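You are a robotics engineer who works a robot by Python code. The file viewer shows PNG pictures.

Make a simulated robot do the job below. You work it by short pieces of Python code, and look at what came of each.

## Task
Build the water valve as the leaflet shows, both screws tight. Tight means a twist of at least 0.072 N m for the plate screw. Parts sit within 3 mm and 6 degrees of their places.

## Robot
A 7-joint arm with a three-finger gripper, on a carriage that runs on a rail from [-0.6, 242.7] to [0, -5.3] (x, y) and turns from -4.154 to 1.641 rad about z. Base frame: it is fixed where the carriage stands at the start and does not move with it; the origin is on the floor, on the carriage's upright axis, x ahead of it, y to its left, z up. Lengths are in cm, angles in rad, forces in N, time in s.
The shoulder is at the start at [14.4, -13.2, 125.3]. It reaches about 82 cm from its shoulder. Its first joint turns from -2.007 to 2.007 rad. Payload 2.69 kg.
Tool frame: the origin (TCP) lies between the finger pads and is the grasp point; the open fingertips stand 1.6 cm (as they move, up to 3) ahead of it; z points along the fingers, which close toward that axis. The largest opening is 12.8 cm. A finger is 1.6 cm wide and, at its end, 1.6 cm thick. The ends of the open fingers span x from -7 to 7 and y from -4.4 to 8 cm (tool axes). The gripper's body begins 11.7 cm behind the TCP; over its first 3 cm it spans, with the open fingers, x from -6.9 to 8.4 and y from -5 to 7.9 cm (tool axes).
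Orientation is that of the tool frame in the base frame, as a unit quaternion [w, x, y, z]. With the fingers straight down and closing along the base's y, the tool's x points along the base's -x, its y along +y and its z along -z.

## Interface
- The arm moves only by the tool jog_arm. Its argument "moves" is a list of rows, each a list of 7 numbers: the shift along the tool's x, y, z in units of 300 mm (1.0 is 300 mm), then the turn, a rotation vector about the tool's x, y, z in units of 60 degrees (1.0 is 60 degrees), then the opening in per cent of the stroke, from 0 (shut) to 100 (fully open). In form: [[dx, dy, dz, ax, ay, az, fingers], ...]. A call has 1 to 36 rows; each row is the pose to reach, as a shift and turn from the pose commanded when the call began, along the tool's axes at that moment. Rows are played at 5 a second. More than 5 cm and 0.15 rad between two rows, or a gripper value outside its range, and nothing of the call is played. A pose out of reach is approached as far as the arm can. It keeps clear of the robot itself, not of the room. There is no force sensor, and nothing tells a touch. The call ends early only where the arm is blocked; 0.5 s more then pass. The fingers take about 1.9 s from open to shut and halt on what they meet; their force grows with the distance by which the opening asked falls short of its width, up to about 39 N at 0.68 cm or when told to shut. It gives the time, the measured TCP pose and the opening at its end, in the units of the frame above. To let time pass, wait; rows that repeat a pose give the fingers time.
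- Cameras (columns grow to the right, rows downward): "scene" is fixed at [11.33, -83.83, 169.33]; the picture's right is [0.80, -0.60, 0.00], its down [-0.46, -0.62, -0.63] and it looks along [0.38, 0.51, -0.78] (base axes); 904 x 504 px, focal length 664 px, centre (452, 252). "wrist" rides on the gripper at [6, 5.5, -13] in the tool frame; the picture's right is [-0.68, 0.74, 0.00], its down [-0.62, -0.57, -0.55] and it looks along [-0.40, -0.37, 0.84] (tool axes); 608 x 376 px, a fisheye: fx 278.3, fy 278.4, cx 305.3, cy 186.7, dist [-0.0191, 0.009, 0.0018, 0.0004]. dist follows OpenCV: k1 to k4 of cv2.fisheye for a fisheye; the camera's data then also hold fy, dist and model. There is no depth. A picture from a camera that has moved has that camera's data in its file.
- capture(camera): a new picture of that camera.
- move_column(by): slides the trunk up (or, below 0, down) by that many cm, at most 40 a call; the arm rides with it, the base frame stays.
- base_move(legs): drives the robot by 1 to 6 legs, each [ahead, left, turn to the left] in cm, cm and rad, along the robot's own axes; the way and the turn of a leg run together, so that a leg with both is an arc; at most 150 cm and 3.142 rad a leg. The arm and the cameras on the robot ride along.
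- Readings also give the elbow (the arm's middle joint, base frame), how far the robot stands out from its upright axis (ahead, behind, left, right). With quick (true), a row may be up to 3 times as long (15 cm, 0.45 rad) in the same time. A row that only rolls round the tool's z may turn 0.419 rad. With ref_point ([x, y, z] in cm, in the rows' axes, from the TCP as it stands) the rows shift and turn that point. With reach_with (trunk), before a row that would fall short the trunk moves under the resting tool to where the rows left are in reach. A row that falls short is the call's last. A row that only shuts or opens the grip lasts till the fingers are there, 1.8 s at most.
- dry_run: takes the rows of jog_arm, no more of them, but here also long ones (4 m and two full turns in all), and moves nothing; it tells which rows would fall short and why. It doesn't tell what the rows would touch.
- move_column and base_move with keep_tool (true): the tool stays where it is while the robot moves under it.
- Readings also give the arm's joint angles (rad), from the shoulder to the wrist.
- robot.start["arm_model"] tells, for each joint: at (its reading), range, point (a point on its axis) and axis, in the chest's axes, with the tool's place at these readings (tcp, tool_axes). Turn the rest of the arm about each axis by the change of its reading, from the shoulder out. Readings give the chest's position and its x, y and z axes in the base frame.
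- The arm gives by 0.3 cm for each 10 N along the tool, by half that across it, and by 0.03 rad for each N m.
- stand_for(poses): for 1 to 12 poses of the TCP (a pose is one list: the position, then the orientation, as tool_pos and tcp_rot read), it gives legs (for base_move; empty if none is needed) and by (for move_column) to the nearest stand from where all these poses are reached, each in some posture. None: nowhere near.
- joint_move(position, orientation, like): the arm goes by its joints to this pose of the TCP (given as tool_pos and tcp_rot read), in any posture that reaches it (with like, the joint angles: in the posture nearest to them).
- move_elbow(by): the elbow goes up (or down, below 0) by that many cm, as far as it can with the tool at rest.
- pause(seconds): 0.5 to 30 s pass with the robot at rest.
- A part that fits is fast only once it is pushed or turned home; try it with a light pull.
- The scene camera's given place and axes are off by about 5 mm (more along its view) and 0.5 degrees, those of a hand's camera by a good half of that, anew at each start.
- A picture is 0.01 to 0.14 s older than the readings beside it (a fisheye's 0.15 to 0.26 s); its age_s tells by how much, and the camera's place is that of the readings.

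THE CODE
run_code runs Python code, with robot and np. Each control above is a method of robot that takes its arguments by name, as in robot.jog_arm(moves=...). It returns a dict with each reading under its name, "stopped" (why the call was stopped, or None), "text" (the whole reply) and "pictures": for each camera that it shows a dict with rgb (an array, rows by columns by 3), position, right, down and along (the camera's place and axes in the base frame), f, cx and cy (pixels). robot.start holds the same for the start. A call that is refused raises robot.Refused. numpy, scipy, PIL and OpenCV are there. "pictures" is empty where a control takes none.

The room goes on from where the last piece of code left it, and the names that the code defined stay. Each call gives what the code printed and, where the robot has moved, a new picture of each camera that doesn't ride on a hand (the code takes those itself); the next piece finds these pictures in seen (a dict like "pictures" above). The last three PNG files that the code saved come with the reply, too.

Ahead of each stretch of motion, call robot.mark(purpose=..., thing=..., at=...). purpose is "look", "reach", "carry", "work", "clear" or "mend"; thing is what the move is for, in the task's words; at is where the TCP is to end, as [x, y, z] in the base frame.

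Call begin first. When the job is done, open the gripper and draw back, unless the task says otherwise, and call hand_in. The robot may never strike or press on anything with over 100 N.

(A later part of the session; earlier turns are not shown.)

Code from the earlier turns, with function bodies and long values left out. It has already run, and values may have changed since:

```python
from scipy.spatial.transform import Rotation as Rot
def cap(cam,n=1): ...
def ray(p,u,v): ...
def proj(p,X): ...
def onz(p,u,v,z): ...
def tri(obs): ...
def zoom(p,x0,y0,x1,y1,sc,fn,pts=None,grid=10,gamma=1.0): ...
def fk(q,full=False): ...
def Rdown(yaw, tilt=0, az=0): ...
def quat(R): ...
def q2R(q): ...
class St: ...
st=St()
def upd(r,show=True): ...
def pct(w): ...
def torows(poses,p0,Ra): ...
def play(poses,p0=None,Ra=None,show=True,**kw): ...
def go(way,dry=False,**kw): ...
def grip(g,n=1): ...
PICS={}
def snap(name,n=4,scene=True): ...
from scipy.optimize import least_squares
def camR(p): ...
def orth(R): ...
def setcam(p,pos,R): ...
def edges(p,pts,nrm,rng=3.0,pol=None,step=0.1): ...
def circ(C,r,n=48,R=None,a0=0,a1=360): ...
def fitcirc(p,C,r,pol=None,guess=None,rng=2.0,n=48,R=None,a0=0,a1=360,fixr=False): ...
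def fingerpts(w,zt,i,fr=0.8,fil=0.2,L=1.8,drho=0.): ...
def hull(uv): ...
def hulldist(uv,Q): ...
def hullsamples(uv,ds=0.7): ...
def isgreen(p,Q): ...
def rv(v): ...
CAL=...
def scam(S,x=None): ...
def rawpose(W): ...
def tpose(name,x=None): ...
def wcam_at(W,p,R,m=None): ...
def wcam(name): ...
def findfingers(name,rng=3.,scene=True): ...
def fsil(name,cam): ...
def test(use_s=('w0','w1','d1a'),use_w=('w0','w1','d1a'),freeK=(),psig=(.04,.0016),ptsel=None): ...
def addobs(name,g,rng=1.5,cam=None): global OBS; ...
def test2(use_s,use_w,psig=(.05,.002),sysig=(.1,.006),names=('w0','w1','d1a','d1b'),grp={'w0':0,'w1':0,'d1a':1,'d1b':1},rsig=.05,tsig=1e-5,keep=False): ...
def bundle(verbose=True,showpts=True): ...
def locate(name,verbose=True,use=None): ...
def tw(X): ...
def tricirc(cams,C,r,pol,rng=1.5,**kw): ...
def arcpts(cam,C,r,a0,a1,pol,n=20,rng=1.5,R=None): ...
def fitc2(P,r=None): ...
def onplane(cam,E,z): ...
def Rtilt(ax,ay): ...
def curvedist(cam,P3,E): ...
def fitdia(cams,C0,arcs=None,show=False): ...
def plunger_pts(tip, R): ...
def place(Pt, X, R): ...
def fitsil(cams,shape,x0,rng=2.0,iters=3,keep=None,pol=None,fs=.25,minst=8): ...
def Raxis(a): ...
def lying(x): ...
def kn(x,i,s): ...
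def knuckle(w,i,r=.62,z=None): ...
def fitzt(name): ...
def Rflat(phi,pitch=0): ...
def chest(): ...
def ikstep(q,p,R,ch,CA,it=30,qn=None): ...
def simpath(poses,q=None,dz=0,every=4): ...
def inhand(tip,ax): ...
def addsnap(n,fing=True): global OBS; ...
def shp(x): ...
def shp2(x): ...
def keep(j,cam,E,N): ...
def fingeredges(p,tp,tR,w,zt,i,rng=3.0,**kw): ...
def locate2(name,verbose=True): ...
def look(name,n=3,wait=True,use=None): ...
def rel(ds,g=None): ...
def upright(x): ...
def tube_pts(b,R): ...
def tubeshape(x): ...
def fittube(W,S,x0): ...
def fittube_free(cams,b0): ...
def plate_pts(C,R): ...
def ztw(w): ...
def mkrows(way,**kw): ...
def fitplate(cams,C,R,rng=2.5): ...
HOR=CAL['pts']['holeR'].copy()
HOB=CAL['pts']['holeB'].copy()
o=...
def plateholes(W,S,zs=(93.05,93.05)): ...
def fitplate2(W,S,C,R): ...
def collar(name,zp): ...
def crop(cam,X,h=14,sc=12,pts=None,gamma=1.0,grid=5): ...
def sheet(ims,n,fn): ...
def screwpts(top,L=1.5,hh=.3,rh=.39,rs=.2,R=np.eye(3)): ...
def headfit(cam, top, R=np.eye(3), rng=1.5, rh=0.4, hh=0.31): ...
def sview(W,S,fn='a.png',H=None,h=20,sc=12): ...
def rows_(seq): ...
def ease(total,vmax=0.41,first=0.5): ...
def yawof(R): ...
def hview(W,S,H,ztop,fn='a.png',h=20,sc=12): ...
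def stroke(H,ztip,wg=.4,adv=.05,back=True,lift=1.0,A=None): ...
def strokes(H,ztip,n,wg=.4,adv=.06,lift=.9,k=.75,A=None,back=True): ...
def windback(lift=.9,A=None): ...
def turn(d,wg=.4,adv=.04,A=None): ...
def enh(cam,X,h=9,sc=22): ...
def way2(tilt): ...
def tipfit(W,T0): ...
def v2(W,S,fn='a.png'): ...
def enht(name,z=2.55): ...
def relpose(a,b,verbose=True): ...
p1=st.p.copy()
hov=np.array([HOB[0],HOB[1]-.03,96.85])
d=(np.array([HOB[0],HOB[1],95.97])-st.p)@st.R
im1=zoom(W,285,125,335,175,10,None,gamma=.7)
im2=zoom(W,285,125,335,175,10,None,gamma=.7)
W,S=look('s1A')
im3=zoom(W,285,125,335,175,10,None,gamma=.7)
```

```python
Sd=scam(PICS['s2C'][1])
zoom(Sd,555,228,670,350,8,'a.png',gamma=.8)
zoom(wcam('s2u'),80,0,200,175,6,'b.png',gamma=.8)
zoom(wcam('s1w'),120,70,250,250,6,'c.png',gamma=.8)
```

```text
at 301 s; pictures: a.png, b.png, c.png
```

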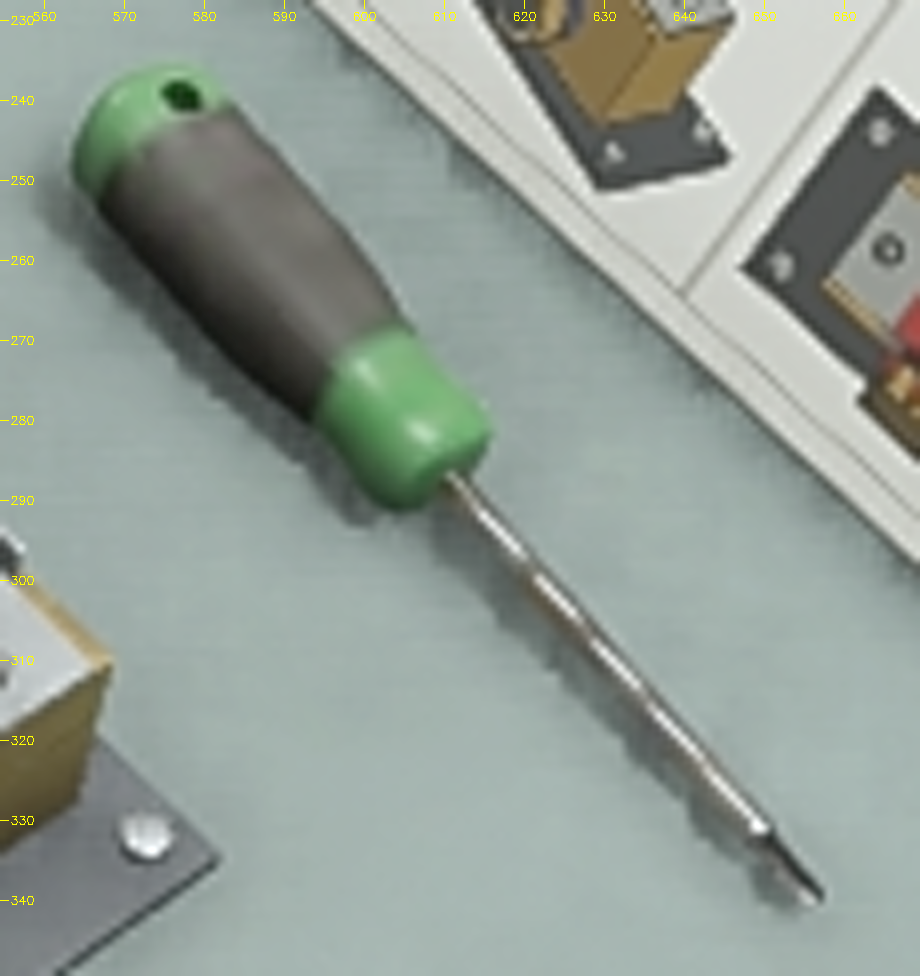

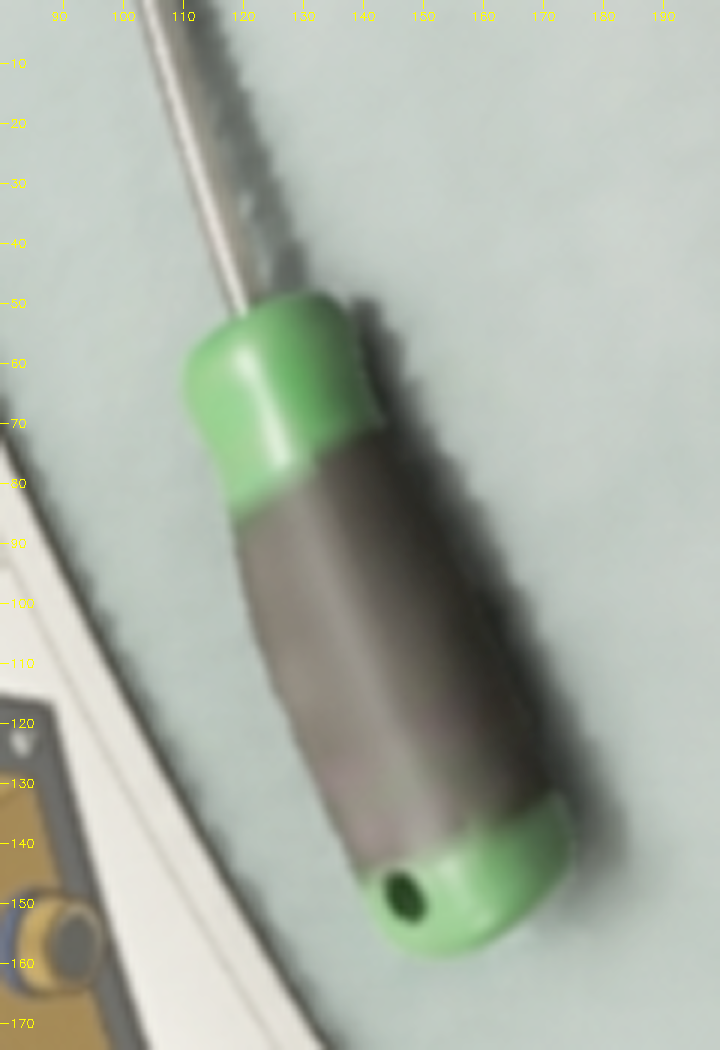

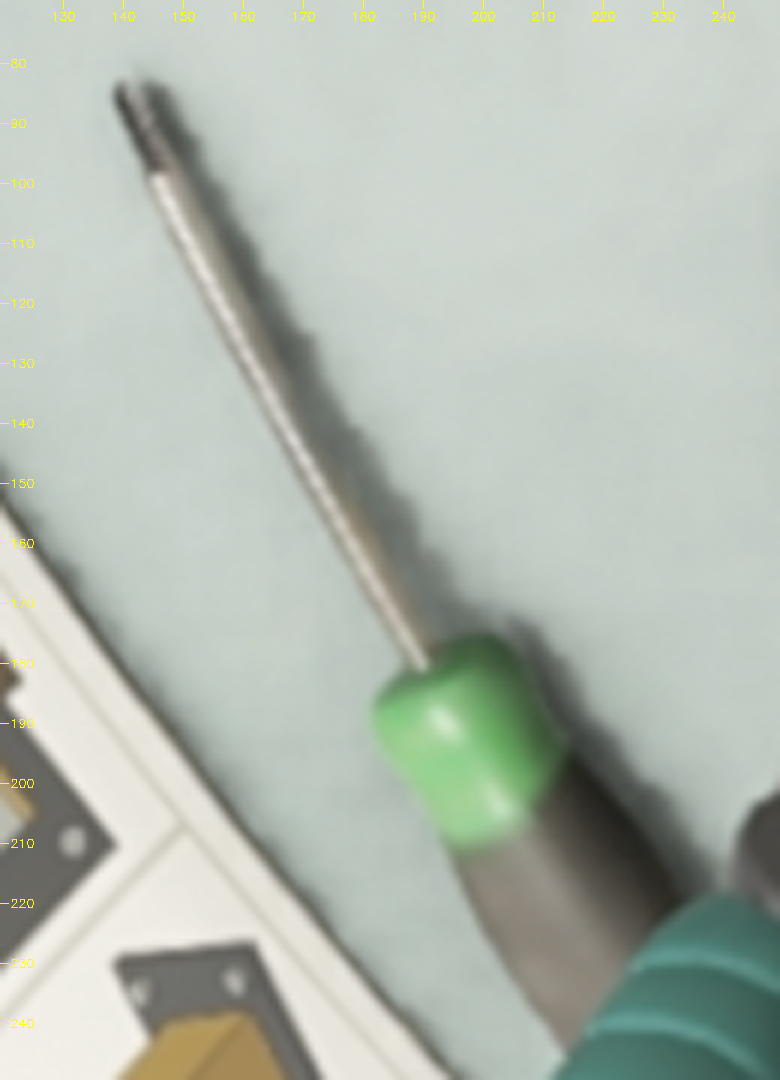

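```python
Wa,Wb=wcam('s2u'),wcam('s1w')
tip,r1=tri([(Sd,656.3,339.8),(Wb,140.8,83.3)]); neck,r2=tri([(Sd,610.3,286.6),(Wa,120.5,52),(Wb,190.6,181)]); hole,r3=tri([(Sd,577,239.5),(Wa,147,148.8)])
bit,r4=tri([(Sd,650,331.5),(Wb,146.6,98.3)])
print(tip,r1,neck,r2,hole,r3,bit,r4)
ax=(neck-tip)/np.linalg.norm(neck-tip); print(ax,np.linalg.norm(neck-tip),np.degrees(np.arcsin(ax[2])),(hole-tip)@ax,hole-tip-((hole-tip)@ax)*ax)
PROF=[(0,.2),(1.5,.22),(5,.22),(9.9,.22),(10,.9),(10.4,1.22),(11,1.25),(11.8,1.18),(12.6,1.2),(14,1.45),(15.5,1.6),(17,1.6),(18.5,1.5),(19.4,1.35),(20,.8)]
def sdpts(tip,ax,prof=None,n=20):
    prof=PROF if prof is None else prof; R=Raxis(ax) if False else None
    e1=np.cross(ax,[1,0,0]); e1/=np.linalg.norm(e1); e2=np.cross(ax,e1); t=np.linspace(0,2*np.pi,n,endpoint=False)
    return np.vstack([tip+s*ax+r*(np.outer(np.cos(t),e1)+np.outer(np.sin(t),e2)) for s,r in prof])
zoom(Sd,555,228,670,350,8,'a.png',gamma=.8,pts=proj(Sd,sdpts(tip,ax,n=40)))
zoom(Wa,80,0,200,175,6,'b.png',gamma=.8,pts=proj(Wa,sdpts(tip,ax,n=40)))
```

```text
[ 64.17253763 -61.10869652  88.55644516] [0.069, 0.069] [ 65.07355769 -51.03708115  89.50563088] [0.02, 0.019, 0.034] [ 66.12694048 -42.40850933  91.39254206] [0.007, 0.007] [ 64.43730044 -59.66057826  88.64907256] [0.062, 0.062]
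[0.08871547 0.99166284 0.09345792] 10.156290008209588 5.362570104986996 18.982722166589124 [ 0.2703417  -0.12427293  1.06201121]
at 301 s; pictures: a.png, b.png
```

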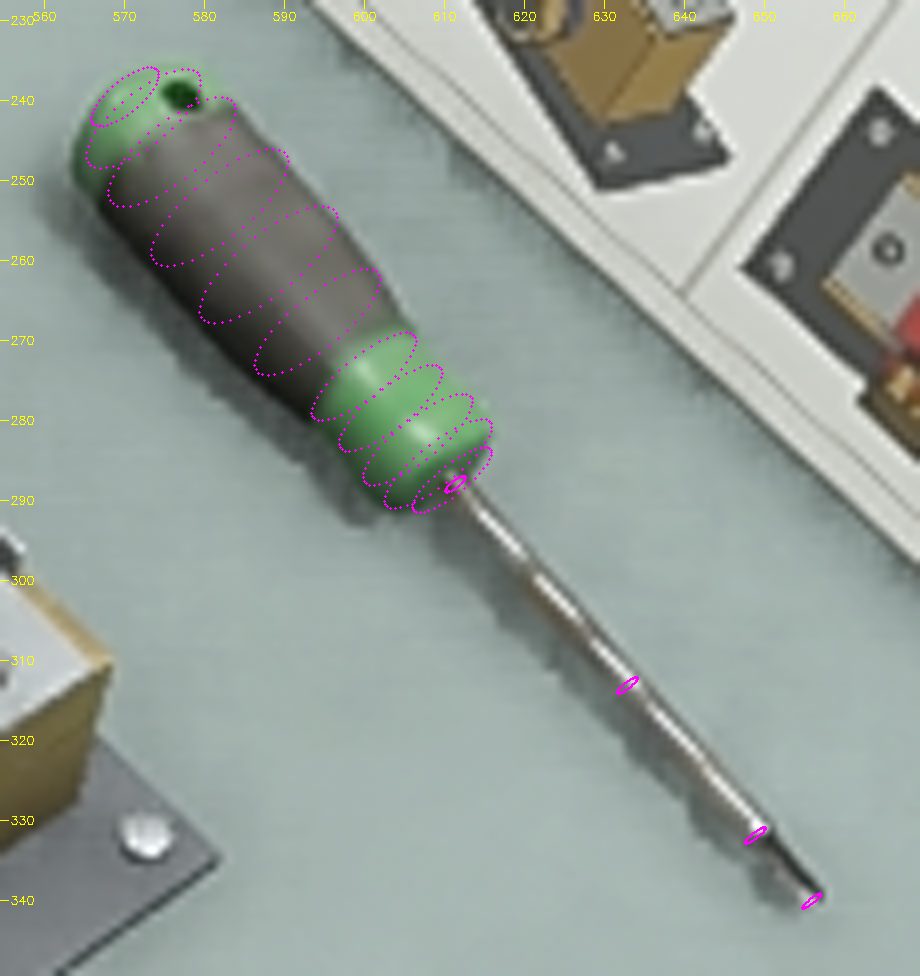

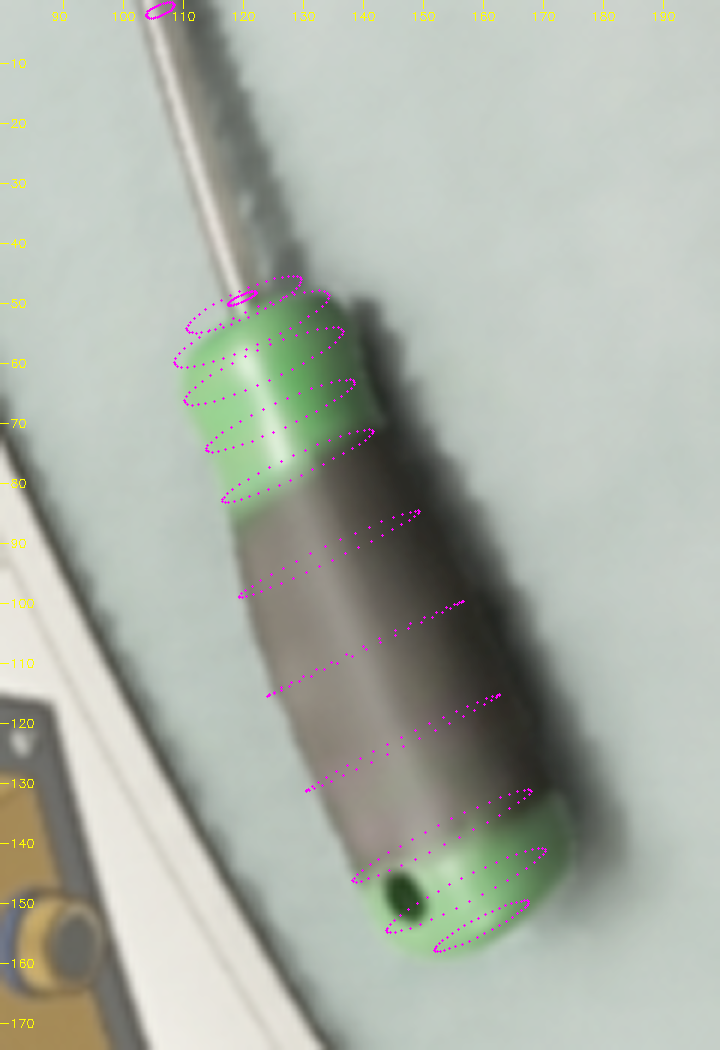

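```python
KS=np.array([10.6,11.2,12.,12.8,14,15.2,16.4,17.6,18.8])
def silpts(cam,T,a,ss,rr):
    C=T+np.outer(ss,a); v=C-np.array(cam['position']); n=np.cross(v,a); n/=np.linalg.norm(n,axis=1)[:,None]
    return proj(cam,C),proj(cam,C+n*rr[:,None]),proj(cam,C-n*rr[:,None])
def unpack(x):
    T=np.array([x[0],-61.1,x[1]]); a=np.array([x[2],1,x[3]]); return T,a/np.linalg.norm(a),x[4:]
x=np.r_[64.17,88.35,.088,.085,[1.2,1.25,1.2,1.25,1.45,1.6,1.65,1.6,1.5]]
cams=[(Sd,(10.7,18.8),(1,9.5)),(Wa,(10.7,18.8),(6,9.5)),(Wb,(10.7,14.5),(1,9.5)),(wcam('s2A'),(14.5,18.8),None),(wcam('s2p'),(15,18.8),None)]
for rng in (3,2,1.5):
    T,a,rs=unpack(x); D=[]
    for cam,(s0,s1),sh in cams:
        ss=np.arange(s0,s1,.3); c,p,m=silpts(cam,T,a,ss,np.interp(ss,KS,rs))
        for sg,P in ((1,p),(-1,m)):
            N=(P-c)/np.linalg.norm(P-c,axis=1)[:,None]; off,stn=edges(cam,P,N,rng,None); D.append((cam,ss,sg,P+off[:,None]*N,N,np.clip(stn/np.percentile(stn,75),0,1)))
    def res(x):
        T,a,rs=unpack(x); o=[]
        for cam,ss,sg,E,N,w in D:
            c,p,m=silpts(cam,T,a,ss,np.interp(ss,KS,rs)); o.append(np.sum(((p if sg>0 else m)-E)*N,1)*w)
        o.append(3*(proj(Sd,T)-[656.1,340.0])); o.append(2*(proj(Wb,T)-[141.3,83.1]))
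        return np.concatenate(o)
    o=least_squares(res,x,loss='cauchy',f_scale=.3); x=o.x
SDT,SDA,SDR=unpack(x); print(SDT.round(3),SDA.round(4),SDR.round(2),np.median(np.abs(o.fun)),(SDT+16.4*SDA).round(2))
PROF=[(0,.2),(1.5,.22),(5,.22),(10.1,.22)]+list(zip(KS,SDR))+[(20.2,.6)]
zoom(Sd,555,228,670,350,8,'a.png',gamma=.8,pts=proj(Sd,sdpts(SDT,SDA,n=40)))
zoom(Wa,80,0,200,175,6,'b.png',gamma=.8,pts=proj(Wa,sdpts(SDT,SDA,n=40)))
print((hole-SDT)@SDA,hole-SDT-((hole-SDT)@SDA)*SDA)
```

```text
code114:14: RuntimeWarning: divide by zero encountered in divide
  N=(P-c)/np.linalg.norm(P-c,axis=1)[:,None]; off,stn=edges(cam,P,N,rng,None); D.append((cam,ss,sg,P+off[:,None]*N,N,np.clip(stn/np.percentile(stn,75),0,1)))
code114:14: RuntimeWarning: invalid value encountered in divide
  N=(P-c)/np.linalg.norm(P-c,axis=1)[:,None]; off,stn=edges(cam,P,N,rng,None); D.append((cam,ss,sg,P+off[:,None]*N,N,np.clip(stn/np.percentile(stn,75),0,1)))
Traceback (most recent call last):
  File "code114", line 21, in <module>
    o=least_squares(res,x,loss='cauchy',f_scale=.3); x=o.x
ValueError: Residuals are not finite in the initial point.
at 301 s; pictures: none, as the robot has not moved
```

```python
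x=np.r_[64.17,88.35,.088,.085,[1.2,1.25,1.2,1.25,1.45,1.6,1.65,1.6,1.5]]
cams=[(Sd,(10.7,18.8)),(Wa,(10.7,18.8)),(Wb,(10.7,14.5)),(wcam('s2A'),(15.5,18.8)),(wcam('s2p'),(15.5,18.8))]
for rng in (3,2,1.5):
    T,a,rs=unpack(x); D=[]
    for cam,(s0,s1) in cams:
        ss=np.arange(s0,s1,.3); c,p,m=silpts(cam,T,a,ss,np.interp(ss,KS,rs))
        for sg,P in ((1,p),(-1,m)):
            N=(P-c)/np.linalg.norm(P-c,axis=1)[:,None]; off,stn=edges(cam,P,N,rng,None)
            w=np.clip(stn/max(np.percentile(stn,75),1e-3),0,1)*(P[:,1]>3); ok=np.isfinite(off)&np.isfinite(w)
            D.append((cam,ss[ok],sg,(P+off[:,None]*N)[ok],N[ok],w[ok]))
    o=least_squares(res,x,loss='cauchy',f_scale=.3); x=o.x
SDT,SDA,SDR=unpack(x); print(SDT.round(3),SDA.round(4),SDR.round(2),np.median(np.abs(o.fun)),(SDT+16.4*SDA).round(2))
PROF=[(0,.2),(1.5,.22),(5,.22),(10.1,.22)]+list(zip(KS,SDR))+[(20.2,.6)]
zoom(Sd,555,228,670,350,8,'a.png',gamma=.8,pts=proj(Sd,sdpts(SDT,SDA,n=40)))
zoom(Wa,80,0,200,175,6,'b.png',gamma=.8,pts=proj(Wa,sdpts(SDT,SDA,n=40)))
print((hole-SDT)@SDA,hole-SDT-((hole-SDT)@SDA)*SDA)
```

```text
[ 64.216 -61.1    88.552] [0.1031 0.9934 0.0512] [1.27 1.34 1.25 1.36 1.56 1.68 1.69 1.7  1.68] 0.09096245956543222 [ 65.91 -44.81  89.39]
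18.909721794070823 [-0.0381727  -0.0925751   1.87185783]
at 301 s; pictures: a.png, b.png
```

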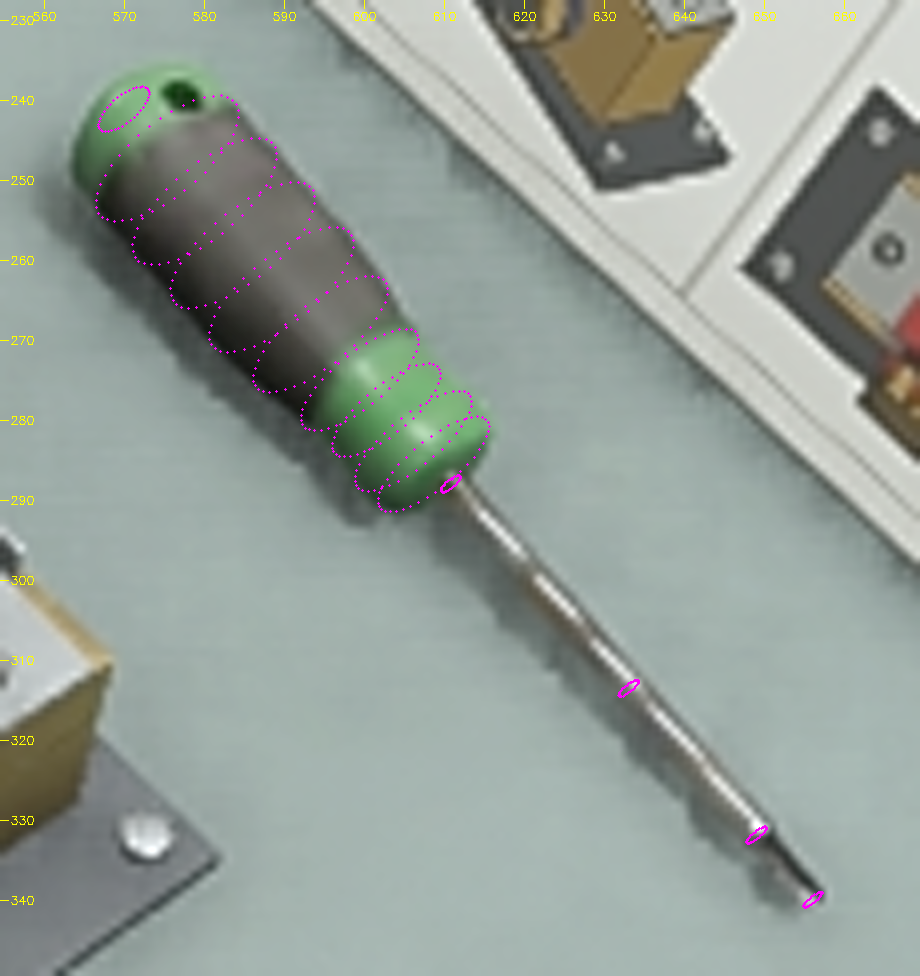

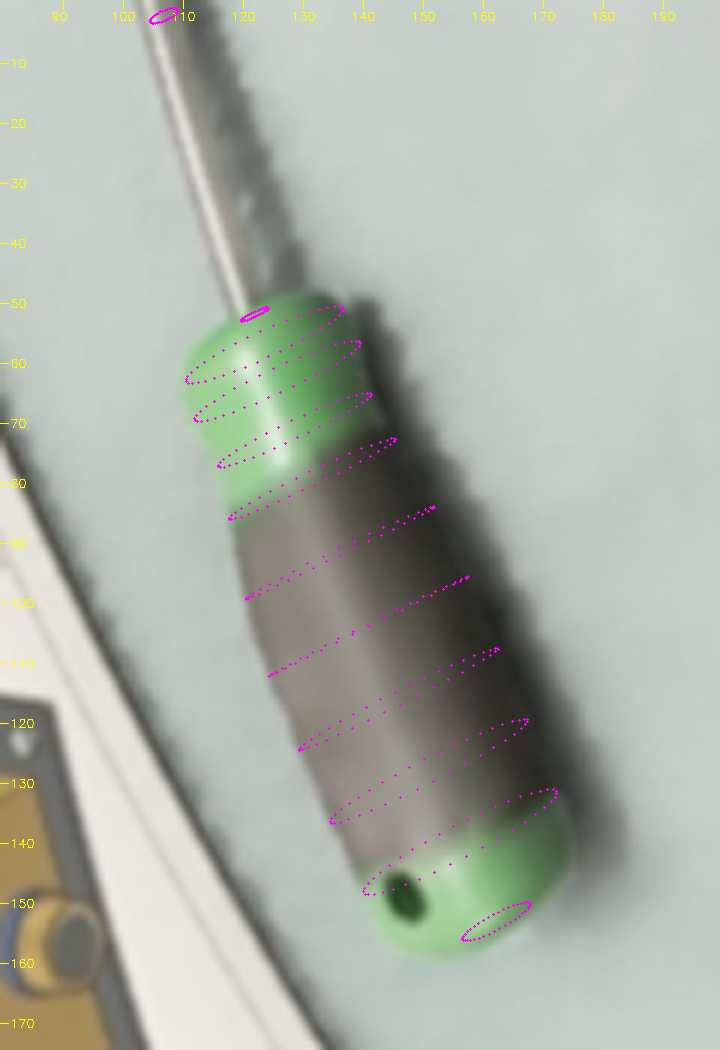

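```python
SDT=np.array([64.2,-61.1,88.45]); SDA=np.array([.097,.9926,.073]); SDA/=np.linalg.norm(SDA)
HC=SDT+16.0*SDA; print(HC)
azt=np.degrees(np.arctan2(-SDA[1],-SDA[0])); psi=azt+120; print(azt,psi)
Rp=Rdown(psi,8.5,azt+90)
u210=np.array([-.866,-.5,0]); u300=np.array([.5,-.866,0])
HCt=.75*u210+[0,0,3.0-.95]
pp=place(HCt,HC,Rp); print(pp)
tipT=(SDT-pp)@Rp; dT=-SDA@Rp; print(tipT,dT)
def Rdrive(phi,dT):
    # tool axis dT points straight down, the fingers point toward azimuth phi
    a=np.radians(phi); f=np.array([np.cos(a),np.sin(a),0]); dn=np.array([0,0,-1.])
    zt=np.array([0,0,1.])-dT*dT[2]; zt/=np.linalg.norm(zt)
    return np.c_[dn,f,np.cross(dn,f)]@np.c_[dT,zt,np.cross(dT,zt)].T
p1=st.p.copy(); hov=pp-3.5*Rp[:,2]
wayA=[(p1+[0,-.1,2.0],st.R,None),([55,-51,99.5],Rdown(175),None),([58.5,-49,99],Rdown(-110,3,-5),pct(3)),([62,-46.5,97.5],Rdown(-30,7,-5),pct(6)),(hov+[0,0,.8],Rdown(psi-10,8.5,azt+90),pct(7.2)),(hov,Rp,None)]
PA=mkrows(wayA+[(pp,Rp,None)],wmax=.14,g0=pct(1.2)); q1,_=simpath(PA,every=6)
def drivepose(H,phi,z,tipT=tipT,dT=dT):
    R=Rdrive(phi,dT); return place(tipT,[H[0],H[1],z],R),R
pB,RB=drivepose(HOB,20,97.5)
wayB=[(pp+[-.5,0,5],Rp,None),((pp+pB)/2+[0,0,6],Rot.from_matrix([Rp,RB]).mean().as_matrix(),None),(pB,RB,None)]
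PB=mkrows(wayB,p0=pp,R0_=Rp,wmax=.12); q2,_=simpath(PB,q=q1,every=3)
print('swing'); q3,_=simpath([(*drivepose(HOB,f,93.2),0) for f in np.arange(20,-81,-5)],q=q2,every=4)
print('swing R'); q4,_=simpath([(*drivepose(HOR,f,93.2),0) for f in np.arange(20,-81,-5)],q=q2,every=4)
```

```text
[ 65.75200562 -45.21834251  89.61800423]
-95.58140203478345 24.41859796521655
[ 64.71220483 -45.11672033  91.53463213]
[  7.47866774 -14.10811547   3.20517471] [ 0.50801048 -0.85831972  0.07219842]
0 [-0.57  0.69  1.19  0.66 -0.45  1.54  2.61] 0.01 elbow [ 38. -33. 128.] wrist [ 53. -51. 125.]
6 [-0.37  0.41  1.14  0.66 -0.48  1.61  1.92] 0.0 elbow [ 38. -34. 129.] wrist [ 55. -51. 127.]
12 [-0.31  0.29  1.1   0.75 -0.42  1.5   1.18] 0.0 elbow [ 39. -34. 130.] wrist [ 56. -49. 127.]
18 [-0.24  0.16  1.08  0.81 -0.36  1.39  0.44] 0.0 elbow [ 39. -33. 131.] wrist [ 58. -48. 126.]
24 [-0.16  0.03  1.08  0.87 -0.3   1.29 -0.32] 0.0 elbow [ 40. -33. 131.] wrist [ 58. -46. 125.]
30 [-0.1  -0.11  1.13  0.83 -0.27  1.24 -1.08] 0.0 elbow [ 40. -33. 129.] wrist [ 60. -45. 124.]
34 [-0.08 -0.13  1.25  0.76 -0.25  1.17 -1.32] 0.01 elbow [ 41. -33. 126.] wrist [ 61. -45. 119.]
0 [-0.08 -0.13  1.23  0.77 -0.25  1.18 -1.32] 0.0 elbow [ 41. -33. 126.] wrist [ 61. -45. 120.]
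3 [-0.01 -0.14  1.06  0.89 -0.13  1.25 -1.39] 0.0 elbow [ 38. -35. 131.] wrist [ 57. -48. 126.]
6 [ 0.14 -0.13  0.95  1.04  0.2   1.29 -1.54] 0.0 elbow [ 33. -39. 134.] wrist [ 49. -54. 128.]
9 [ 0.26 -0.1   0.88  1.19  0.48  1.39 -1.68] 0.0 elbow [ 28. -42. 136.] wrist [ 42. -59. 128.]
12 [ 0.35 -0.07  0.88  1.38  0.74  1.49 -1.86] 0.0 elbow [ 24. -44. 136.] wrist [ 34. -61. 124.]
15 [ 0.43 -0.05  0.91  1.58  0.93  1.65 -2.04] 0.0 elbow [ 21. -46. 135.] wrist [ 28. -62. 119.]
18 [ 0.47 -0.04  0.94  1.7   1.01  1.8  -2.16] 0.0 elbow [ 19. -47. 134.] wrist [ 25. -60. 116.]
swing
0 [ 0.47 -0.04  1.06  1.66  1.02  1.8  -2.24] 0.0 elbow [ 20. -49. 131.] wrist [ 25. -60. 111.]
4 [ 0.38  0.02  0.94  2.17  1.43  1.79 -2.63] 0.0 elbow [ 21. -46. 135.] wrist [ 23. -50. 111.]
8 [ 0.2   0.05  0.93  2.51  1.73  2.16 -3.  ] 0.79 elbow [ 27. -43. 135.] wrist [ 25. -40. 111.]
12 [ 0.24 -0.53  0.95  2.57  2.48  2.4  -2.92] 0.73 elbow [ 36. -34. 134.] wrist [ 31. -31. 111.]
16 [-0.56  0.39  0.92  2.46  2.86  2.13 -2.73] 0.52 elbow [ 41. -26. 135.] wrist [ 39. -25. 111.]
20 [-1.18  0.92  0.95  2.13  2.86  1.76 -2.69] 22.21 elbow [ 41. -14. 134.] wrist [ 45. -17. 111.]
swing R
0 [ 0.4  -0.09  0.93  2.23  1.17  1.81 -2.69] 0.0 elbow [ 23. -45. 135.] wrist [ 25. -48. 111.]
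4 [ 0.28 -0.07  0.96  2.57  1.39  2.18 -3.  ] 4.03 elbow [ 27. -43. 134.] wrist [ 24. -39. 111.]
8 [ 0.75 -1.36  0.94  2.57  2.46  2.38 -2.92] 0.41 elbow [ 30. -28. 134.] wrist [ 25. -28. 111.]
12 [ 0.   -0.82  1.01  2.57  2.86  2.6  -2.69] 8.19 elbow [ 42. -18. 133.] wrist [ 35. -18. 110.]
16 [-1.2   0.9   0.92  2.48  2.86  2.13 -2.69] 5.15 elbow [ 41. -13. 135.] wrist [ 39. -12. 111.]
20 [-1.59  0.96  0.87  2.39  2.86  1.86 -2.58] 32.73 elbow [ 39.  -0. 136.] wrist [ 40.  -1. 112.]
at 301 s; pictures: none, as the robot has not moved
```

```python
for dz in (0,8,15):
    print('dz',dz)
    for H,nm in ((HOB,'B'),(HOR,'R')):
        q0=np.array([0.4,0.,1.0,1.9,-1.2,-1.4,1.0])
        qs,_=simpath([(*drivepose(H,10,93.2),0)]*30,q=q0,dz=dz,every=0)
        qs,_=simpath([(*drivepose(H,f,93.2),0) for f in np.arange(10,36,5)],q=qs,dz=dz,every=0)
        print(nm); simpath([(*drivepose(H,f,93.2),0) for f in np.arange(35,-86,-5)],q=qs,dz=dz,every=4)
```

```text
dz 0
B
0 [-0.09 -0.22  2.23  1.16 -0.06 -0.87  0.54] 0.0 elbow [ 21. -50. 125.] wrist [ 28. -67. 111.]
4 [-0.13 -0.16  1.98  1.87  0.37 -1.15  0.23] 0.0 elbow [ 20. -48. 132.] wrist [ 24. -58. 111.]
8 [-0.24 -0.12  1.88  2.35  0.77 -1.06 -0.18] 0.0 elbow [ 22. -46. 135.] wrist [ 23. -48. 111.]
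12 [-0.45 -0.09  1.9   2.57  1.04 -0.61 -0.56] 2.79 elbow [ 29. -42. 134.] wrist [ 27. -39. 111.]
16 [-1.12  0.56  1.89  2.57  1.4  -0.6  -0.43] 1.86 elbow [ 35. -33. 135.] wrist [ 33. -30. 111.]
20 [-1.33  0.44  1.88  2.43  2.28 -0.93 -0.12] 0.0 elbow [ 41. -23. 135.] wrist [ 41. -23. 111.]
24 [-1.59  0.57  1.95  1.97  2.86 -1.27 -0.26] 2.9 elbow [ 43. -17. 133.] wrist [ 51. -21. 111.]
R
0 [-0.23 -0.16  1.96  1.92  0.08 -1.05  0.15] 0.0 elbow [ 23. -46. 133.] wrist [ 28. -55. 111.]
4 [-0.3  -0.08  1.88  2.41  0.45 -1.06 -0.24] 0.0 elbow [ 24. -45. 135.] wrist [ 24. -46. 111.]
8 [-0.9   0.76  1.9   2.57  0.49 -0.92 -0.56] 3.01 elbow [ 25. -40. 134.] wrist [ 24. -37. 111.]
12 [-1.66  1.44  1.88  2.57  0.85 -0.82 -0.46] 0.07 elbow [ 27. -28. 135.] wrist [ 26. -25. 111.]
16 [-1.92  1.28  1.88  2.57  1.54 -0.68 -0.35] 0.05 elbow [ 35. -19. 135.] wrist [ 32. -17. 111.]
20 [-1.88  0.81  1.88  2.43  2.47 -0.95 -0.09] 0.0 elbow [ 41. -11. 135.] wrist [ 41. -11. 111.]
24 [-1.95  0.73  1.95  1.99  2.86 -1.19 -0.29] 8.65 elbow [ 42.  -6. 133.] wrist [ 51.  -9. 111.]
dz 8
B
0 [-0.1  -0.2   2.49  0.92 -0.07 -0.87  0.52] 0.0 elbow [ 21. -50. 126.] wrist [ 28. -67. 111.]
4 [-0.13 -0.16  2.23  1.72  0.37 -1.13  0.12] 0.0 elbow [ 21. -50. 133.] wrist [ 24. -58. 111.]
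8 [-0.24 -0.12  2.18  2.19  0.73 -0.96 -0.34] 0.0 elbow [ 24. -48. 135.] wrist [ 23. -48. 111.]
12 [-0.44 -0.12  2.23  2.45  0.85 -0.37 -0.8 ] 0.01 elbow [ 31. -44. 133.] wrist [ 26. -38. 111.]
16 [-0.82  0.04  2.25  2.49  1.17 -0.02 -0.8 ] 0.0 elbow [ 40. -35. 133.] wrist [ 32. -29. 111.]
20 [-1.2   0.24  2.19  2.3   2.25 -0.72 -0.13] 0.0 elbow [ 44. -25. 135.] wrist [ 41. -23. 111.]
24 [-1.51  0.47  2.2   1.85  2.86 -1.17 -0.18] 1.76 elbow [ 46. -18. 134.] wrist [ 51. -21. 111.]
R
0 [-0.26 -0.12  2.22  1.77  0.08 -1.06  0.05] 0.0 elbow [ 25. -48. 134.] wrist [ 28. -55. 111.]
4 [-0.33 -0.03  2.18  2.24  0.42 -1.03 -0.39] 0.0 elbow [ 25. -48. 135.] wrist [ 24. -46. 111.]
8 [-0.54  0.14  2.29  2.56  0.44 -0.52 -1.02] 0.0 elbow [ 29. -46. 132.] wrist [ 23. -35. 111.]
12 [-1.25  0.94  2.31  2.57  0.34 -0.14 -1.27] 0.8 elbow [ 31. -37. 131.] wrist [ 26. -26. 111.]
16 [-1.7   1.    2.25  2.5   0.66  0.4  -1.27] 0.01 elbow [ 40. -24. 133.] wrist [ 32. -17. 111.]
20 [-1.62  0.43  2.2   2.37  0.89  1.18 -1.61] 0.0 elbow [ 47. -13. 134.] wrist [ 41. -11. 111.]
24 [-1.64  0.29  2.19  1.97  1.17  1.57 -2.14] 0.0 elbow [ 47.  -8. 135.] wrist [ 51.  -9. 111.]
dz 15
B
0 [-0.17 -0.12  2.71  0.41 -0.1  -0.81  0.63] 7.25 elbow [ 21. -49. 127.] wrist [ 29. -70. 118.]
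4 [-0.26  0.02  2.47  1.5   0.32 -1.12  0.1 ] 0.01 elbow [ 21. -50. 133.] wrist [ 24. -58. 111.]
8 [-0.4   0.13  2.42  1.96  0.64 -0.97 -0.36] 0.0 elbow [ 24. -49. 135.] wrist [ 23. -48. 111.]
12 [-0.64  0.24  2.47  2.2   0.77 -0.47 -0.79] 0.0 elbow [ 30. -45. 133.] wrist [ 26. -38. 111.]
16 [-0.93  0.24  2.49  2.24  1.09 -0.05 -0.83] 0.0 elbow [ 39. -36. 133.] wrist [ 32. -29. 111.]
20 [-1.22  0.28  2.43  2.07  2.21 -0.69 -0.14] 0.0 elbow [ 45. -26. 135.] wrist [ 41. -23. 111.]
24 [-1.51  0.46  2.44  1.64  2.86 -1.16 -0.16] 1.47 elbow [ 46. -19. 134.] wrist [ 51. -21. 111.]
R
0 [-0.29 -0.07  2.46  1.55  0.07 -1.06  0.03] 0.0 elbow [ 25. -49. 134.] wrist [ 28. -55. 111.]
4 [-0.37  0.03  2.43  2.03  0.4  -1.03 -0.42] 0.0 elbow [ 25. -48. 135.] wrist [ 24. -46. 111.]
8 [-0.58  0.2   2.53  2.31  0.44 -0.56 -1.  ] 0.0 elbow [ 29. -46. 132.] wrist [ 23. -35. 111.]
12 [-1.18  0.84  2.57  2.37  0.21  0.02 -1.43] 0.0 elbow [ 32. -37. 131.] wrist [ 26. -25. 111.]
16 [-1.75  1.07  2.49  2.24  0.52  0.52 -1.4 ] 0.01 elbow [ 39. -23. 133.] wrist [ 32. -17. 111.]
20 [-1.75  0.62  2.44  2.1   0.82  1.18 -1.64] 0.0 elbow [ 46. -13. 134.] wrist [ 41. -11. 111.]
24 [-1.73  0.42  2.43  1.73  1.13  1.57 -2.13] 0.0 elbow [ 47.  -8. 135.] wrist [ 51.  -9. 111.]
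at 301 s; pictures: none, as the robot has not moved
```

```python
q0=np.array(robot.start['arm_model']['at'])
ch,CA=chest(); print(ch+CA@fk(st.q,True)[0],st.p)
for dz in (0,8,15):
    print('dz',dz)
    for H,nm in ((HOB,'B'),(HOR,'R')):
        qs=np.array([0.4,0.,1.0,1.9,-1.8,-1.7,.8])
        qs,_=simpath([(*drivepose(H,10,93.2),0)]*30,q=qs,dz=dz,every=0)
        qs,_=simpath([(*drivepose(H,f,93.2),0) for f in np.arange(10,36,5)],q=qs,dz=dz,every=0)
        print(nm); simpath([(*drivepose(H,f,93.2),0) for f in np.arange(35,-86,-5)],q=qs,dz=dz,every=4)
```

```text
[ 53.08776082 -50.93842838  96.01730557] [ 53.0818524  -50.89906255  96.04447787]
dz 0
B
0 [ 0.44 -0.01  1.27  1.1  -1.09 -2.06  2.49] 0.0 elbow [ 21. -50. 125.] wrist [ 28. -67. 111.]
4 [ 0.37  0.1   1.02  1.8  -0.96 -1.78  1.91] 0.0 elbow [ 20. -48. 132.] wrist [ 24. -58. 111.]
8 [ 0.23  0.21  0.92  2.27 -0.52 -1.84  1.57] 0.0 elbow [ 22. -45. 135.] wrist [ 23. -48. 111.]
12 [-0.08  0.42  0.93  2.53  0.1  -2.19  1.61] 0.0 elbow [ 28. -41. 135.] wrist [ 26. -38. 111.]
16 [-0.52  0.69  0.94  2.54  0.71 -2.3   1.84] 0.0 elbow [ 35. -33. 135.] wrist [ 32. -29. 111.]
20 [-0.76  0.61  0.92  2.35  1.17 -1.96  1.74] 0.0 elbow [ 41. -23. 135.] wrist [ 41. -23. 111.]
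24 [-0.83  0.48  0.98  1.96  1.62 -1.68  1.36] 0.0 elbow [ 44. -18. 133.] wrist [ 51. -21. 111.]
R
0 [ 0.3   0.06  1.01  1.85 -1.14 -1.87  1.92] 0.0 elbow [ 24. -46. 133.] wrist [ 28. -55. 111.]
4 [ 0.22  0.17  0.92  2.34 -0.82 -1.84  1.5 ] 0.0 elbow [ 24. -45. 135.] wrist [ 24. -46. 111.]
8 [-0.23  0.76  0.95  2.57 -0.52 -2.04  1.32] 1.67 elbow [ 25. -41. 134.] wrist [ 24. -36. 111.]
12 [-0.95  1.44  0.94  2.57 -0.06 -2.18  1.54] 0.02 elbow [ 28. -30. 134.] wrist [ 26. -25. 111.]
16 [-1.38  1.46  0.92  2.46  0.71 -2.16  1.78] 0.01 elbow [ 34. -18. 135.] wrist [ 32. -17. 111.]
20 [-1.48  1.19  0.93  2.24  1.25 -1.83  1.63] 0.0 elbow [ 38. -10. 135.] wrist [ 41. -11. 111.]
24 [-1.43  0.95  1.    1.86  1.76 -1.68  1.28] 0.0 elbow [ 42.  -6. 133.] wrist [ 51.  -9. 111.]
dz 8
B
0 [ 0.44 -0.01  1.53  0.86 -1.09 -2.05  2.46] 0.0 elbow [ 21. -50. 126.] wrist [ 28. -67. 111.]
4 [ 0.37  0.1   1.27  1.65 -0.94 -1.79  1.81] 0.0 elbow [ 21. -50. 133.] wrist [ 24. -58. 111.]
8 [ 0.22  0.23  1.22  2.1  -0.48 -1.92  1.5 ] 0.0 elbow [ 24. -48. 135.] wrist [ 23. -48. 111.]
12 [-0.12  0.5   1.26  2.34  0.15 -2.34  1.61] 0.0 elbow [ 29. -44. 134.] wrist [ 26. -38. 111.]
16 [-0.63  0.85  1.25  2.31  0.76 -2.46  1.91] 0.0 elbow [ 36. -34. 134.] wrist [ 32. -29. 111.]
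20 [-0.85  0.75  1.22  2.14  1.2  -2.09  1.85] 0.0 elbow [ 42. -24. 135.] wrist [ 41. -23. 111.]
24 [-0.89  0.56  1.25  1.79  1.61 -1.74  1.48] 0.0 elbow [ 46. -19. 134.] wrist [ 51. -21. 111.]
R
0 [ 0.29  0.07  1.26  1.7  -1.15 -1.85  1.8 ] 0.0 elbow [ 25. -48. 134.] wrist [ 28. -55. 111.]
4 [ 0.21  0.19  1.22  2.17 -0.8  -1.87  1.38] 0.0 elbow [ 25. -48. 135.] wrist [ 24. -46. 111.]
8 [-0.05  0.46  1.32  2.47 -0.3  -2.27  1.28] 0.0 elbow [ 28. -46. 132.] wrist [ 23. -35. 111.]
12 [-0.7   1.13  1.34  2.5   0.28 -2.66  1.65] 0.0 elbow [ 31. -37. 131.] wrist [ 26. -25. 111.]
16 [-1.32  1.4   1.25  2.31  0.93 -2.48  1.99] 0.0 elbow [ 37. -21. 134.] wrist [ 32. -17. 111.]
20 [-1.4   1.09  1.22  2.13  1.38 -2.03  1.85] 0.0 elbow [ 42. -12. 135.] wrist [ 41. -11. 111.]
24 [-1.34  0.83  1.25  1.76  1.8  -1.75  1.45] 0.0 elbow [ 45.  -7. 134.] wrist [ 51.  -9. 111.]
dz 15
B
0 [ 0.46 -0.03  1.95  0.19 -1.03 -2.11  2.73] 0.39 elbow [ 20. -47. 121.] wrist [ 28. -67. 112.]
4 [ 1.46 -1.31  2.03  0.03 -1.04 -1.39  2.49] 0.01 elbow [ 10. -41. 119.] wrist [ 24. -58. 111.]
8 [ 1.95 -1.96  2.04  0.03 -0.88 -0.9   2.19] 1.77 elbow [  8. -32. 119.] wrist [ 24. -47. 111.]
12 [ 1.95 -2.36  2.23  0.03 -1.61 -0.71  2.75] 42.61 elbow [ 10. -23. 115.] wrist [ 29. -30. 103.]
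16 [ 1.95 -2.36  2.1   0.03 -1.7  -1.85  3.  ] 67.22 elbow [ 12. -24. 118.] wrist [ 32. -31. 108.]
20 [ 1.95 -2.36  2.15  0.03 -1.45 -2.04  3.  ] 74.85 elbow [ 11. -23. 117.] wrist [ 31. -31. 106.]
24 [ 1.95 -2.36  2.17  0.03 -1.36 -2.16  3.  ] 82.05 elbow [ 11. -23. 116.] wrist [ 30. -30. 105.]
R
0 [ 0.29  0.07  1.5   1.48 -1.15 -1.85  1.78] 0.0 elbow [ 25. -49. 134.] wrist [ 28. -55. 111.]
4 [ 0.21  0.19  1.47  1.95 -0.8  -1.87  1.36] 0.0 elbow [ 25. -48. 135.] wrist [ 24. -46. 111.]
8 [-0.05  0.46  1.56  2.23 -0.3  -2.27  1.28] 0.0 elbow [ 28. -46. 132.] wrist [ 23. -35. 111.]
12 [-0.69  1.12  1.58  2.26  0.28 -2.67  1.66] 0.0 elbow [ 31. -37. 131.] wrist [ 26. -25. 111.]
16 [-1.34  1.42  1.5   2.08  0.95 -2.51  2.01] 0.0 elbow [ 37. -22. 134.] wrist [ 32. -17. 111.]
20 [-1.42  1.11  1.47  1.9   1.39 -2.06  1.88] 0.0 elbow [ 43. -12. 135.] wrist [ 41. -11. 111.]
24 [-1.34  0.84  1.49  1.54  1.8  -1.76  1.48] 0.0 elbow [ 45.  -7. 134.] wrist [ 51.  -9. 111.]
at 301 s; pictures: none, as the robot has not moved
```

```python
def P7(p,R): return [float(v) for v in list(p)+list(quat(R))]
for H,nm in ((HOB,'B'),(HOR,'R')):
    for f in range(60,-101,-20):
        r=robot.stand_for(poses=[P7(*drivepose(H,f,93.2))]); print(nm,f,r['text'].replace('\n',' '))
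for fs in ([30,10,-10,-30,-50,-60],[-10,-30,-50,-70,-90,-100]):
    r=robot.stand_for(poses=[P7(*drivepose(H,f,93.2)) for H in (HOB,HOR) for f in fs]); print(fs,r['text'])
```

```text
B 60 legs: None by: None
B 40 legs: [[0.0, 0.0, -0.524]] by: 0.0
B 20 legs: [[0.0, 0.0, -0.524]] by: 0.0
B 0 legs: [] by: 0.0
B -20 legs: [] by: 0.0
B -40 legs: [] by: 0.0
B -60 legs: [] by: 0.0
B -80 legs: [] by: 0.0
B -100 legs: [] by: 0.0
R 60 legs: [[0.0, 0.0, -0.524]] by: 0.0
R 40 legs: [[0.0, 0.0, -0.262]] by: 0.0
R 20 legs: [] by: 0.0
R 0 legs: [] by: 0.0
R -20 legs: [] by: 0.0
R -40 legs: [[-2.97, 3.21, 0.0]] by: 0.0
R -60 legs: [] by: 0.0
R -80 legs: [] by: 0.0
R -100 legs: [] by: 0.0
[30, 10, -10, -30, -50, -60] legs: [[0.0, 0.0, -0.524]]
by: 10.0
[-10, -30, -50, -70, -90, -100] legs: [[-1.21, 1.32, 0.0]]
by: 0.0
at 301 s; pictures: scene
```

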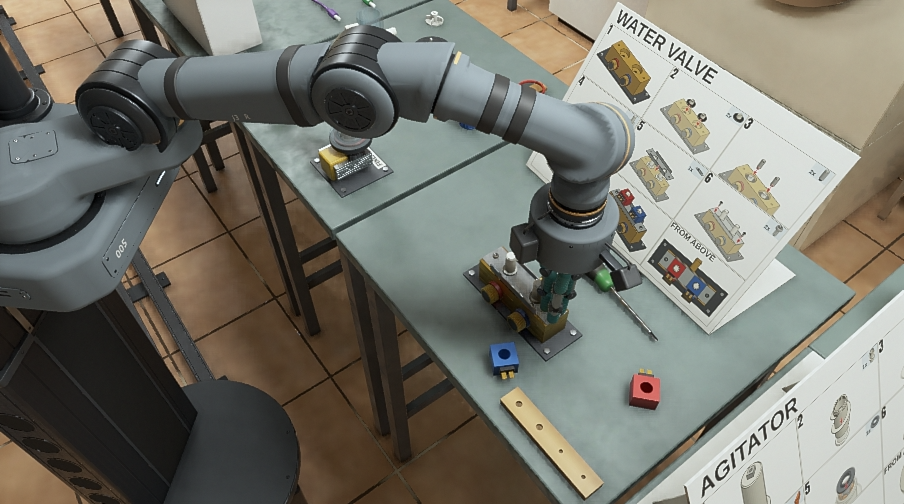

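```python
for dz in (-10,-20,-28):
    print('dz',dz)
    for H,nm in ((HOB,'B'),(HOR,'R')):
        qs=np.array([0.4,0.,.6,1.9,-1.,-1.3,1.8])
        qs,_=simpath([(*drivepose(H,10,93.2),0)]*30,q=qs,dz=dz,every=0)
        qs,_=simpath([(*drivepose(H,f,93.2),0) for f in np.arange(10,36,5)],q=qs,dz=dz,every=0)
        print(nm); simpath([(*drivepose(H,f,93.2),0) for f in np.arange(35,-86,-5)],q=qs,dz=dz,every=4)
print(st.r['text'])
```

```text
dz -10
B
0 [ 0.52 -0.12  1.03  1.16 -1.04 -2.08  2.67] 0.0 elbow [ 20. -48. 122.] wrist [ 28. -67. 111.]
4 [ 0.49 -0.07  0.73  1.86 -0.96 -1.72  2.11] 0.0 elbow [ 18. -44. 129.] wrist [ 24. -58. 111.]
8 [ 0.38 -0.02  0.55  2.34 -0.56 -1.64  1.75] 0.0 elbow [ 19. -39. 133.] wrist [ 23. -48. 111.]
12 [ 0.09  0.13  0.45  2.57  0.01 -1.76  1.6 ] 3.52 elbow [ 24. -34. 135.] wrist [ 27. -39. 112.]
16 [-0.65  0.87  0.48  2.56  0.31 -1.67  1.56] 0.0 elbow [ 29. -24. 134.] wrist [ 32. -29. 111.]
20 [-0.9   0.81  0.54  2.35  0.93 -1.52  1.36] 0.0 elbow [ 34. -18. 133.] wrist [ 41. -23. 111.]
24 [-0.99  0.7   0.69  1.95  1.55 -1.49  1.02] 0.0 elbow [ 38. -15. 130.] wrist [ 51. -21. 111.]
R
0 [ 0.43 -0.12  0.71  1.91 -1.09 -1.89  2.16] 0.0 elbow [ 21. -42. 130.] wrist [ 28. -55. 111.]
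4 [ 0.37 -0.07  0.52  2.41 -0.8  -1.74  1.78] 0.0 elbow [ 20. -38. 133.] wrist [ 24. -46. 111.]
8 [ 0.34 -0.27  0.39  2.57 -0.12 -1.88  1.59] 10.35 elbow [ 21. -33. 136.] wrist [ 27. -39. 113.]
12 [ 0.85 -1.58  0.48  2.56  0.94 -1.68  1.5 ] 0.0 elbow [ 20. -25. 134.] wrist [ 26. -25. 111.]
16 [ 0.64 -1.69  0.54  2.37  1.61 -1.67  1.33] 0.0 elbow [ 24. -19. 133.] wrist [ 32. -17. 111.]
20 [ 0.44 -1.58  0.65  2.05  2.12 -1.79  1.15] 0.0 elbow [ 29. -16. 131.] wrist [ 41. -11. 111.]
24 [ 0.23 -1.32  0.81  1.66  2.51 -2.05  1.08] 0.0 elbow [ 35. -14. 127.] wrist [ 51.  -9. 111.]
dz -20
B
0 [ 0.56 -0.16  0.88  1.04 -0.97 -2.13  2.98] 0.0 elbow [ 19. -46. 116.] wrist [ 28. -67. 111.]
4 [ 0.52 -0.11  0.5   1.77 -1.01 -1.69  2.42] 0.0 elbow [ 16. -40. 124.] wrist [ 24. -58. 111.]
8 [ 0.4  -0.05  0.23  2.24 -0.76 -1.39  2.03] 0.0 elbow [ 15. -32. 127.] wrist [ 23. -48. 111.]
12 [ 0.13  0.06  0.03  2.53 -0.29 -1.17  1.68] 0.0 elbow [ 17. -25. 129.] wrist [ 26. -38. 111.]
16 [-0.3   0.31  0.    2.56  0.33 -1.08  1.31] 0.0 elbow [ 21. -18. 129.] wrist [ 32. -29. 111.]
20 [-0.68  0.49  0.17  2.34  1.03 -1.15  0.95] 0.01 elbow [ 27. -15. 128.] wrist [ 41. -23. 111.]
24 [-0.86  0.52  0.42  1.92  1.65 -1.38  0.67] 0.0 elbow [ 34. -13. 125.] wrist [ 51. -21. 111.]
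R
0 [ 0.47 -0.18  0.48  1.81 -1.05 -1.93  2.51] 0.0 elbow [ 18. -38. 124.] wrist [ 28. -55. 111.]
4 [ 0.41 -0.13  0.19  2.3  -0.91 -1.61  2.15] 0.0 elbow [ 15. -31. 128.] wrist [ 24. -46. 111.]
8 [ 0.24 -0.09 -0.09  2.57 -0.55 -1.33  1.85] 4.48 elbow [ 14. -23. 129.] wrist [ 24. -36. 113.]
12 [-0.06 -0.13 -0.31  2.57  0.11 -1.02  1.4 ] 13.92 elbow [ 12. -16. 129.] wrist [ 29. -27. 117.]
16 [-0.76  0.58 -0.18  2.57  0.57 -1.1   1.18] 9.26 elbow [ 19.  -8. 129.] wrist [ 34. -18. 115.]
20 [-1.26  0.9   0.17  2.34  1.23 -1.24  0.9 ] 0.0 elbow [ 26.  -5. 128.] wrist [ 41. -11. 111.]
24 [-1.33  0.82  0.44  1.89  1.85 -1.53  0.68] 0.0 elbow [ 32.  -4. 125.] wrist [ 51.  -9. 111.]
dz -28
B
0 [ 0.59 -0.21  0.87  0.72 -0.89 -2.16  3.  ] 6.58 elbow [ 18. -46. 108.] wrist [ 28. -67. 111.]
4 [ 0.66 -0.31  0.41  1.57 -1.08 -1.61  2.69] 0.0 elbow [ 14. -38. 117.] wrist [ 24. -58. 111.]
8 [ 0.55 -0.29  0.08  2.04 -0.94 -1.16  2.3 ] 0.0 elbow [ 12. -29. 121.] wrist [ 23. -48. 111.]
12 [ 0.24 -0.13 -0.16  2.31 -0.55 -0.75  1.83] 0.0 elbow [ 12. -21. 121.] wrist [ 26. -38. 111.]
16 [-0.37  0.43 -0.18  2.33  0.1  -0.59  1.23] 0.0 elbow [ 18. -14. 121.] wrist [ 32. -29. 111.]
20 [-0.95  0.88  0.08  2.04  1.01 -0.75  0.56] 0.0 elbow [ 24. -10. 121.] wrist [ 41. -23. 111.]
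24 [-1.07  0.81  0.37  1.63  1.71 -1.2   0.26] 0.0 elbow [ 31. -10. 118.] wrist [ 51. -21. 111.]
R
0 [ 0.52 -0.25  0.37  1.62 -1.03 -1.94  2.81] 0.0 elbow [ 16. -36. 118.] wrist [ 28. -55. 111.]
4 [ 0.44 -0.18  0.03  2.11 -1.02 -1.52  2.48] 0.0 elbow [ 12. -27. 121.] wrist [ 24. -46. 111.]
8 [ 0.23 -0.06 -0.3   2.43 -0.89 -1.07  2.23] 0.0 elbow [ 10. -18. 121.] wrist [ 23. -35. 111.]
12 [-0.49  0.81 -0.31  2.51 -0.81 -0.87  2.1 ] 4.49 elbow [ 17.  -8. 121.] wrist [ 27. -27. 110.]
16 [-1.2   1.25 -0.17  2.32  0.11 -0.59  1.22] 0.0 elbow [ 18.  -1. 121.] wrist [ 32. -17. 111.]
20 [-1.51  1.22  0.11  2.01  1.31 -0.92  0.43] 0.0 elbow [ 22.  -1. 120.] wrist [ 41. -11. 111.]
24 [-1.5   1.03  0.39  1.6   1.9  -1.43  0.29] 0.0 elbow [ 29.  -2. 118.] wrist [ 51.  -9. 111.]
t: 301.5
tool_pos: [53.19, -50.88, 96.13]
tcp_rot: [-0.004, 0.922, -0.386, 0.0]
gripper_width: 0.85
joint angles: [-0.571, 0.691, 1.206, 0.654, -0.442, 1.529, 2.616]
elbow: [37.9, -33.32, 127.2]
trunk travel left (down, up): [-82.0, 17.0]
robot x, y, heading: [0.17, -4.83, -0.752]
stands out: [78.2, 192.1, 204.9, 23.9]
chest position: [-0.05, -5.03, 120.3]
chest axes: [[0.7332, -0.68, 0.0004], [0.68, 0.7332, 0.0], [-0.0003, 0.0003, 1.0]]
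at 301 s; pictures: none, as the robot has not moved
```

```python
robot.mark(purpose='clear',thing='screw',at=[53.1,-51,98])
p1=st.p.copy(); Rc=st.R.copy(); hov=pp-3.5*Rp[:,2]
wayA=[(p1+[0,-.1,2.2],Rc,None),([55,-51.5,100.2],Rdown(170),None),([58.5,-49.5,99.5],Rdown(-110,3,-5),pct(3)),([62,-46.5,97.5],Rdown(-30,7,-5),pct(6)),(hov+[0,0,.8],Rdown(psi-10,8.5,azt+90),pct(7.2)),(hov,Rp,None)]
rows_([(0,0,-.1,0,1.2)])
robot.mark(purpose='reach',thing='screwdriver',at=pp.round(1).tolist())
go(wayA,wmax=.14)
W,S=look('sda')
zoom(W,0,0,608,376,2,'a.png',pts=proj(W,sdpts(SDT,SDA,n=30)),grid=0)
zoom(S,530,180,680,350,6,'b.png',pts=proj(S,sdpts(SDT,SDA,n=30)),grid=0)
```

```text
t 302.1 p [53.14, -50.87, 96.13] rot [-0.003, 0.924, -0.383, -0.001] w 1.24 q [-0.574, 0.695, 1.204, 0.658, -0.442, 1.527, 2.613] chest [-0.04, -5.04, 120.3] stop None
t 309.3 p [64.27, -44.99, 94.79] rot [0.071, -0.21, 0.975, -0.023] w 7.22 q [-0.033, -0.192, 1.161, 0.815, -0.26, 1.211, -1.316] chest [-0.02, -5.07, 120.3] stop None
sda est2 [ 64.148 -45.086  94.881] corr [-0.0216 -0.1681  0.0749 -0.0006 -0.0001 -0.0021] [41, 19, 41] cost 10.9
   feats {'red': 0.1} axis [ 0.147 -0.014 -0.989] w 7.22
at 310 s; pictures: scene, a.png, b.png
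```

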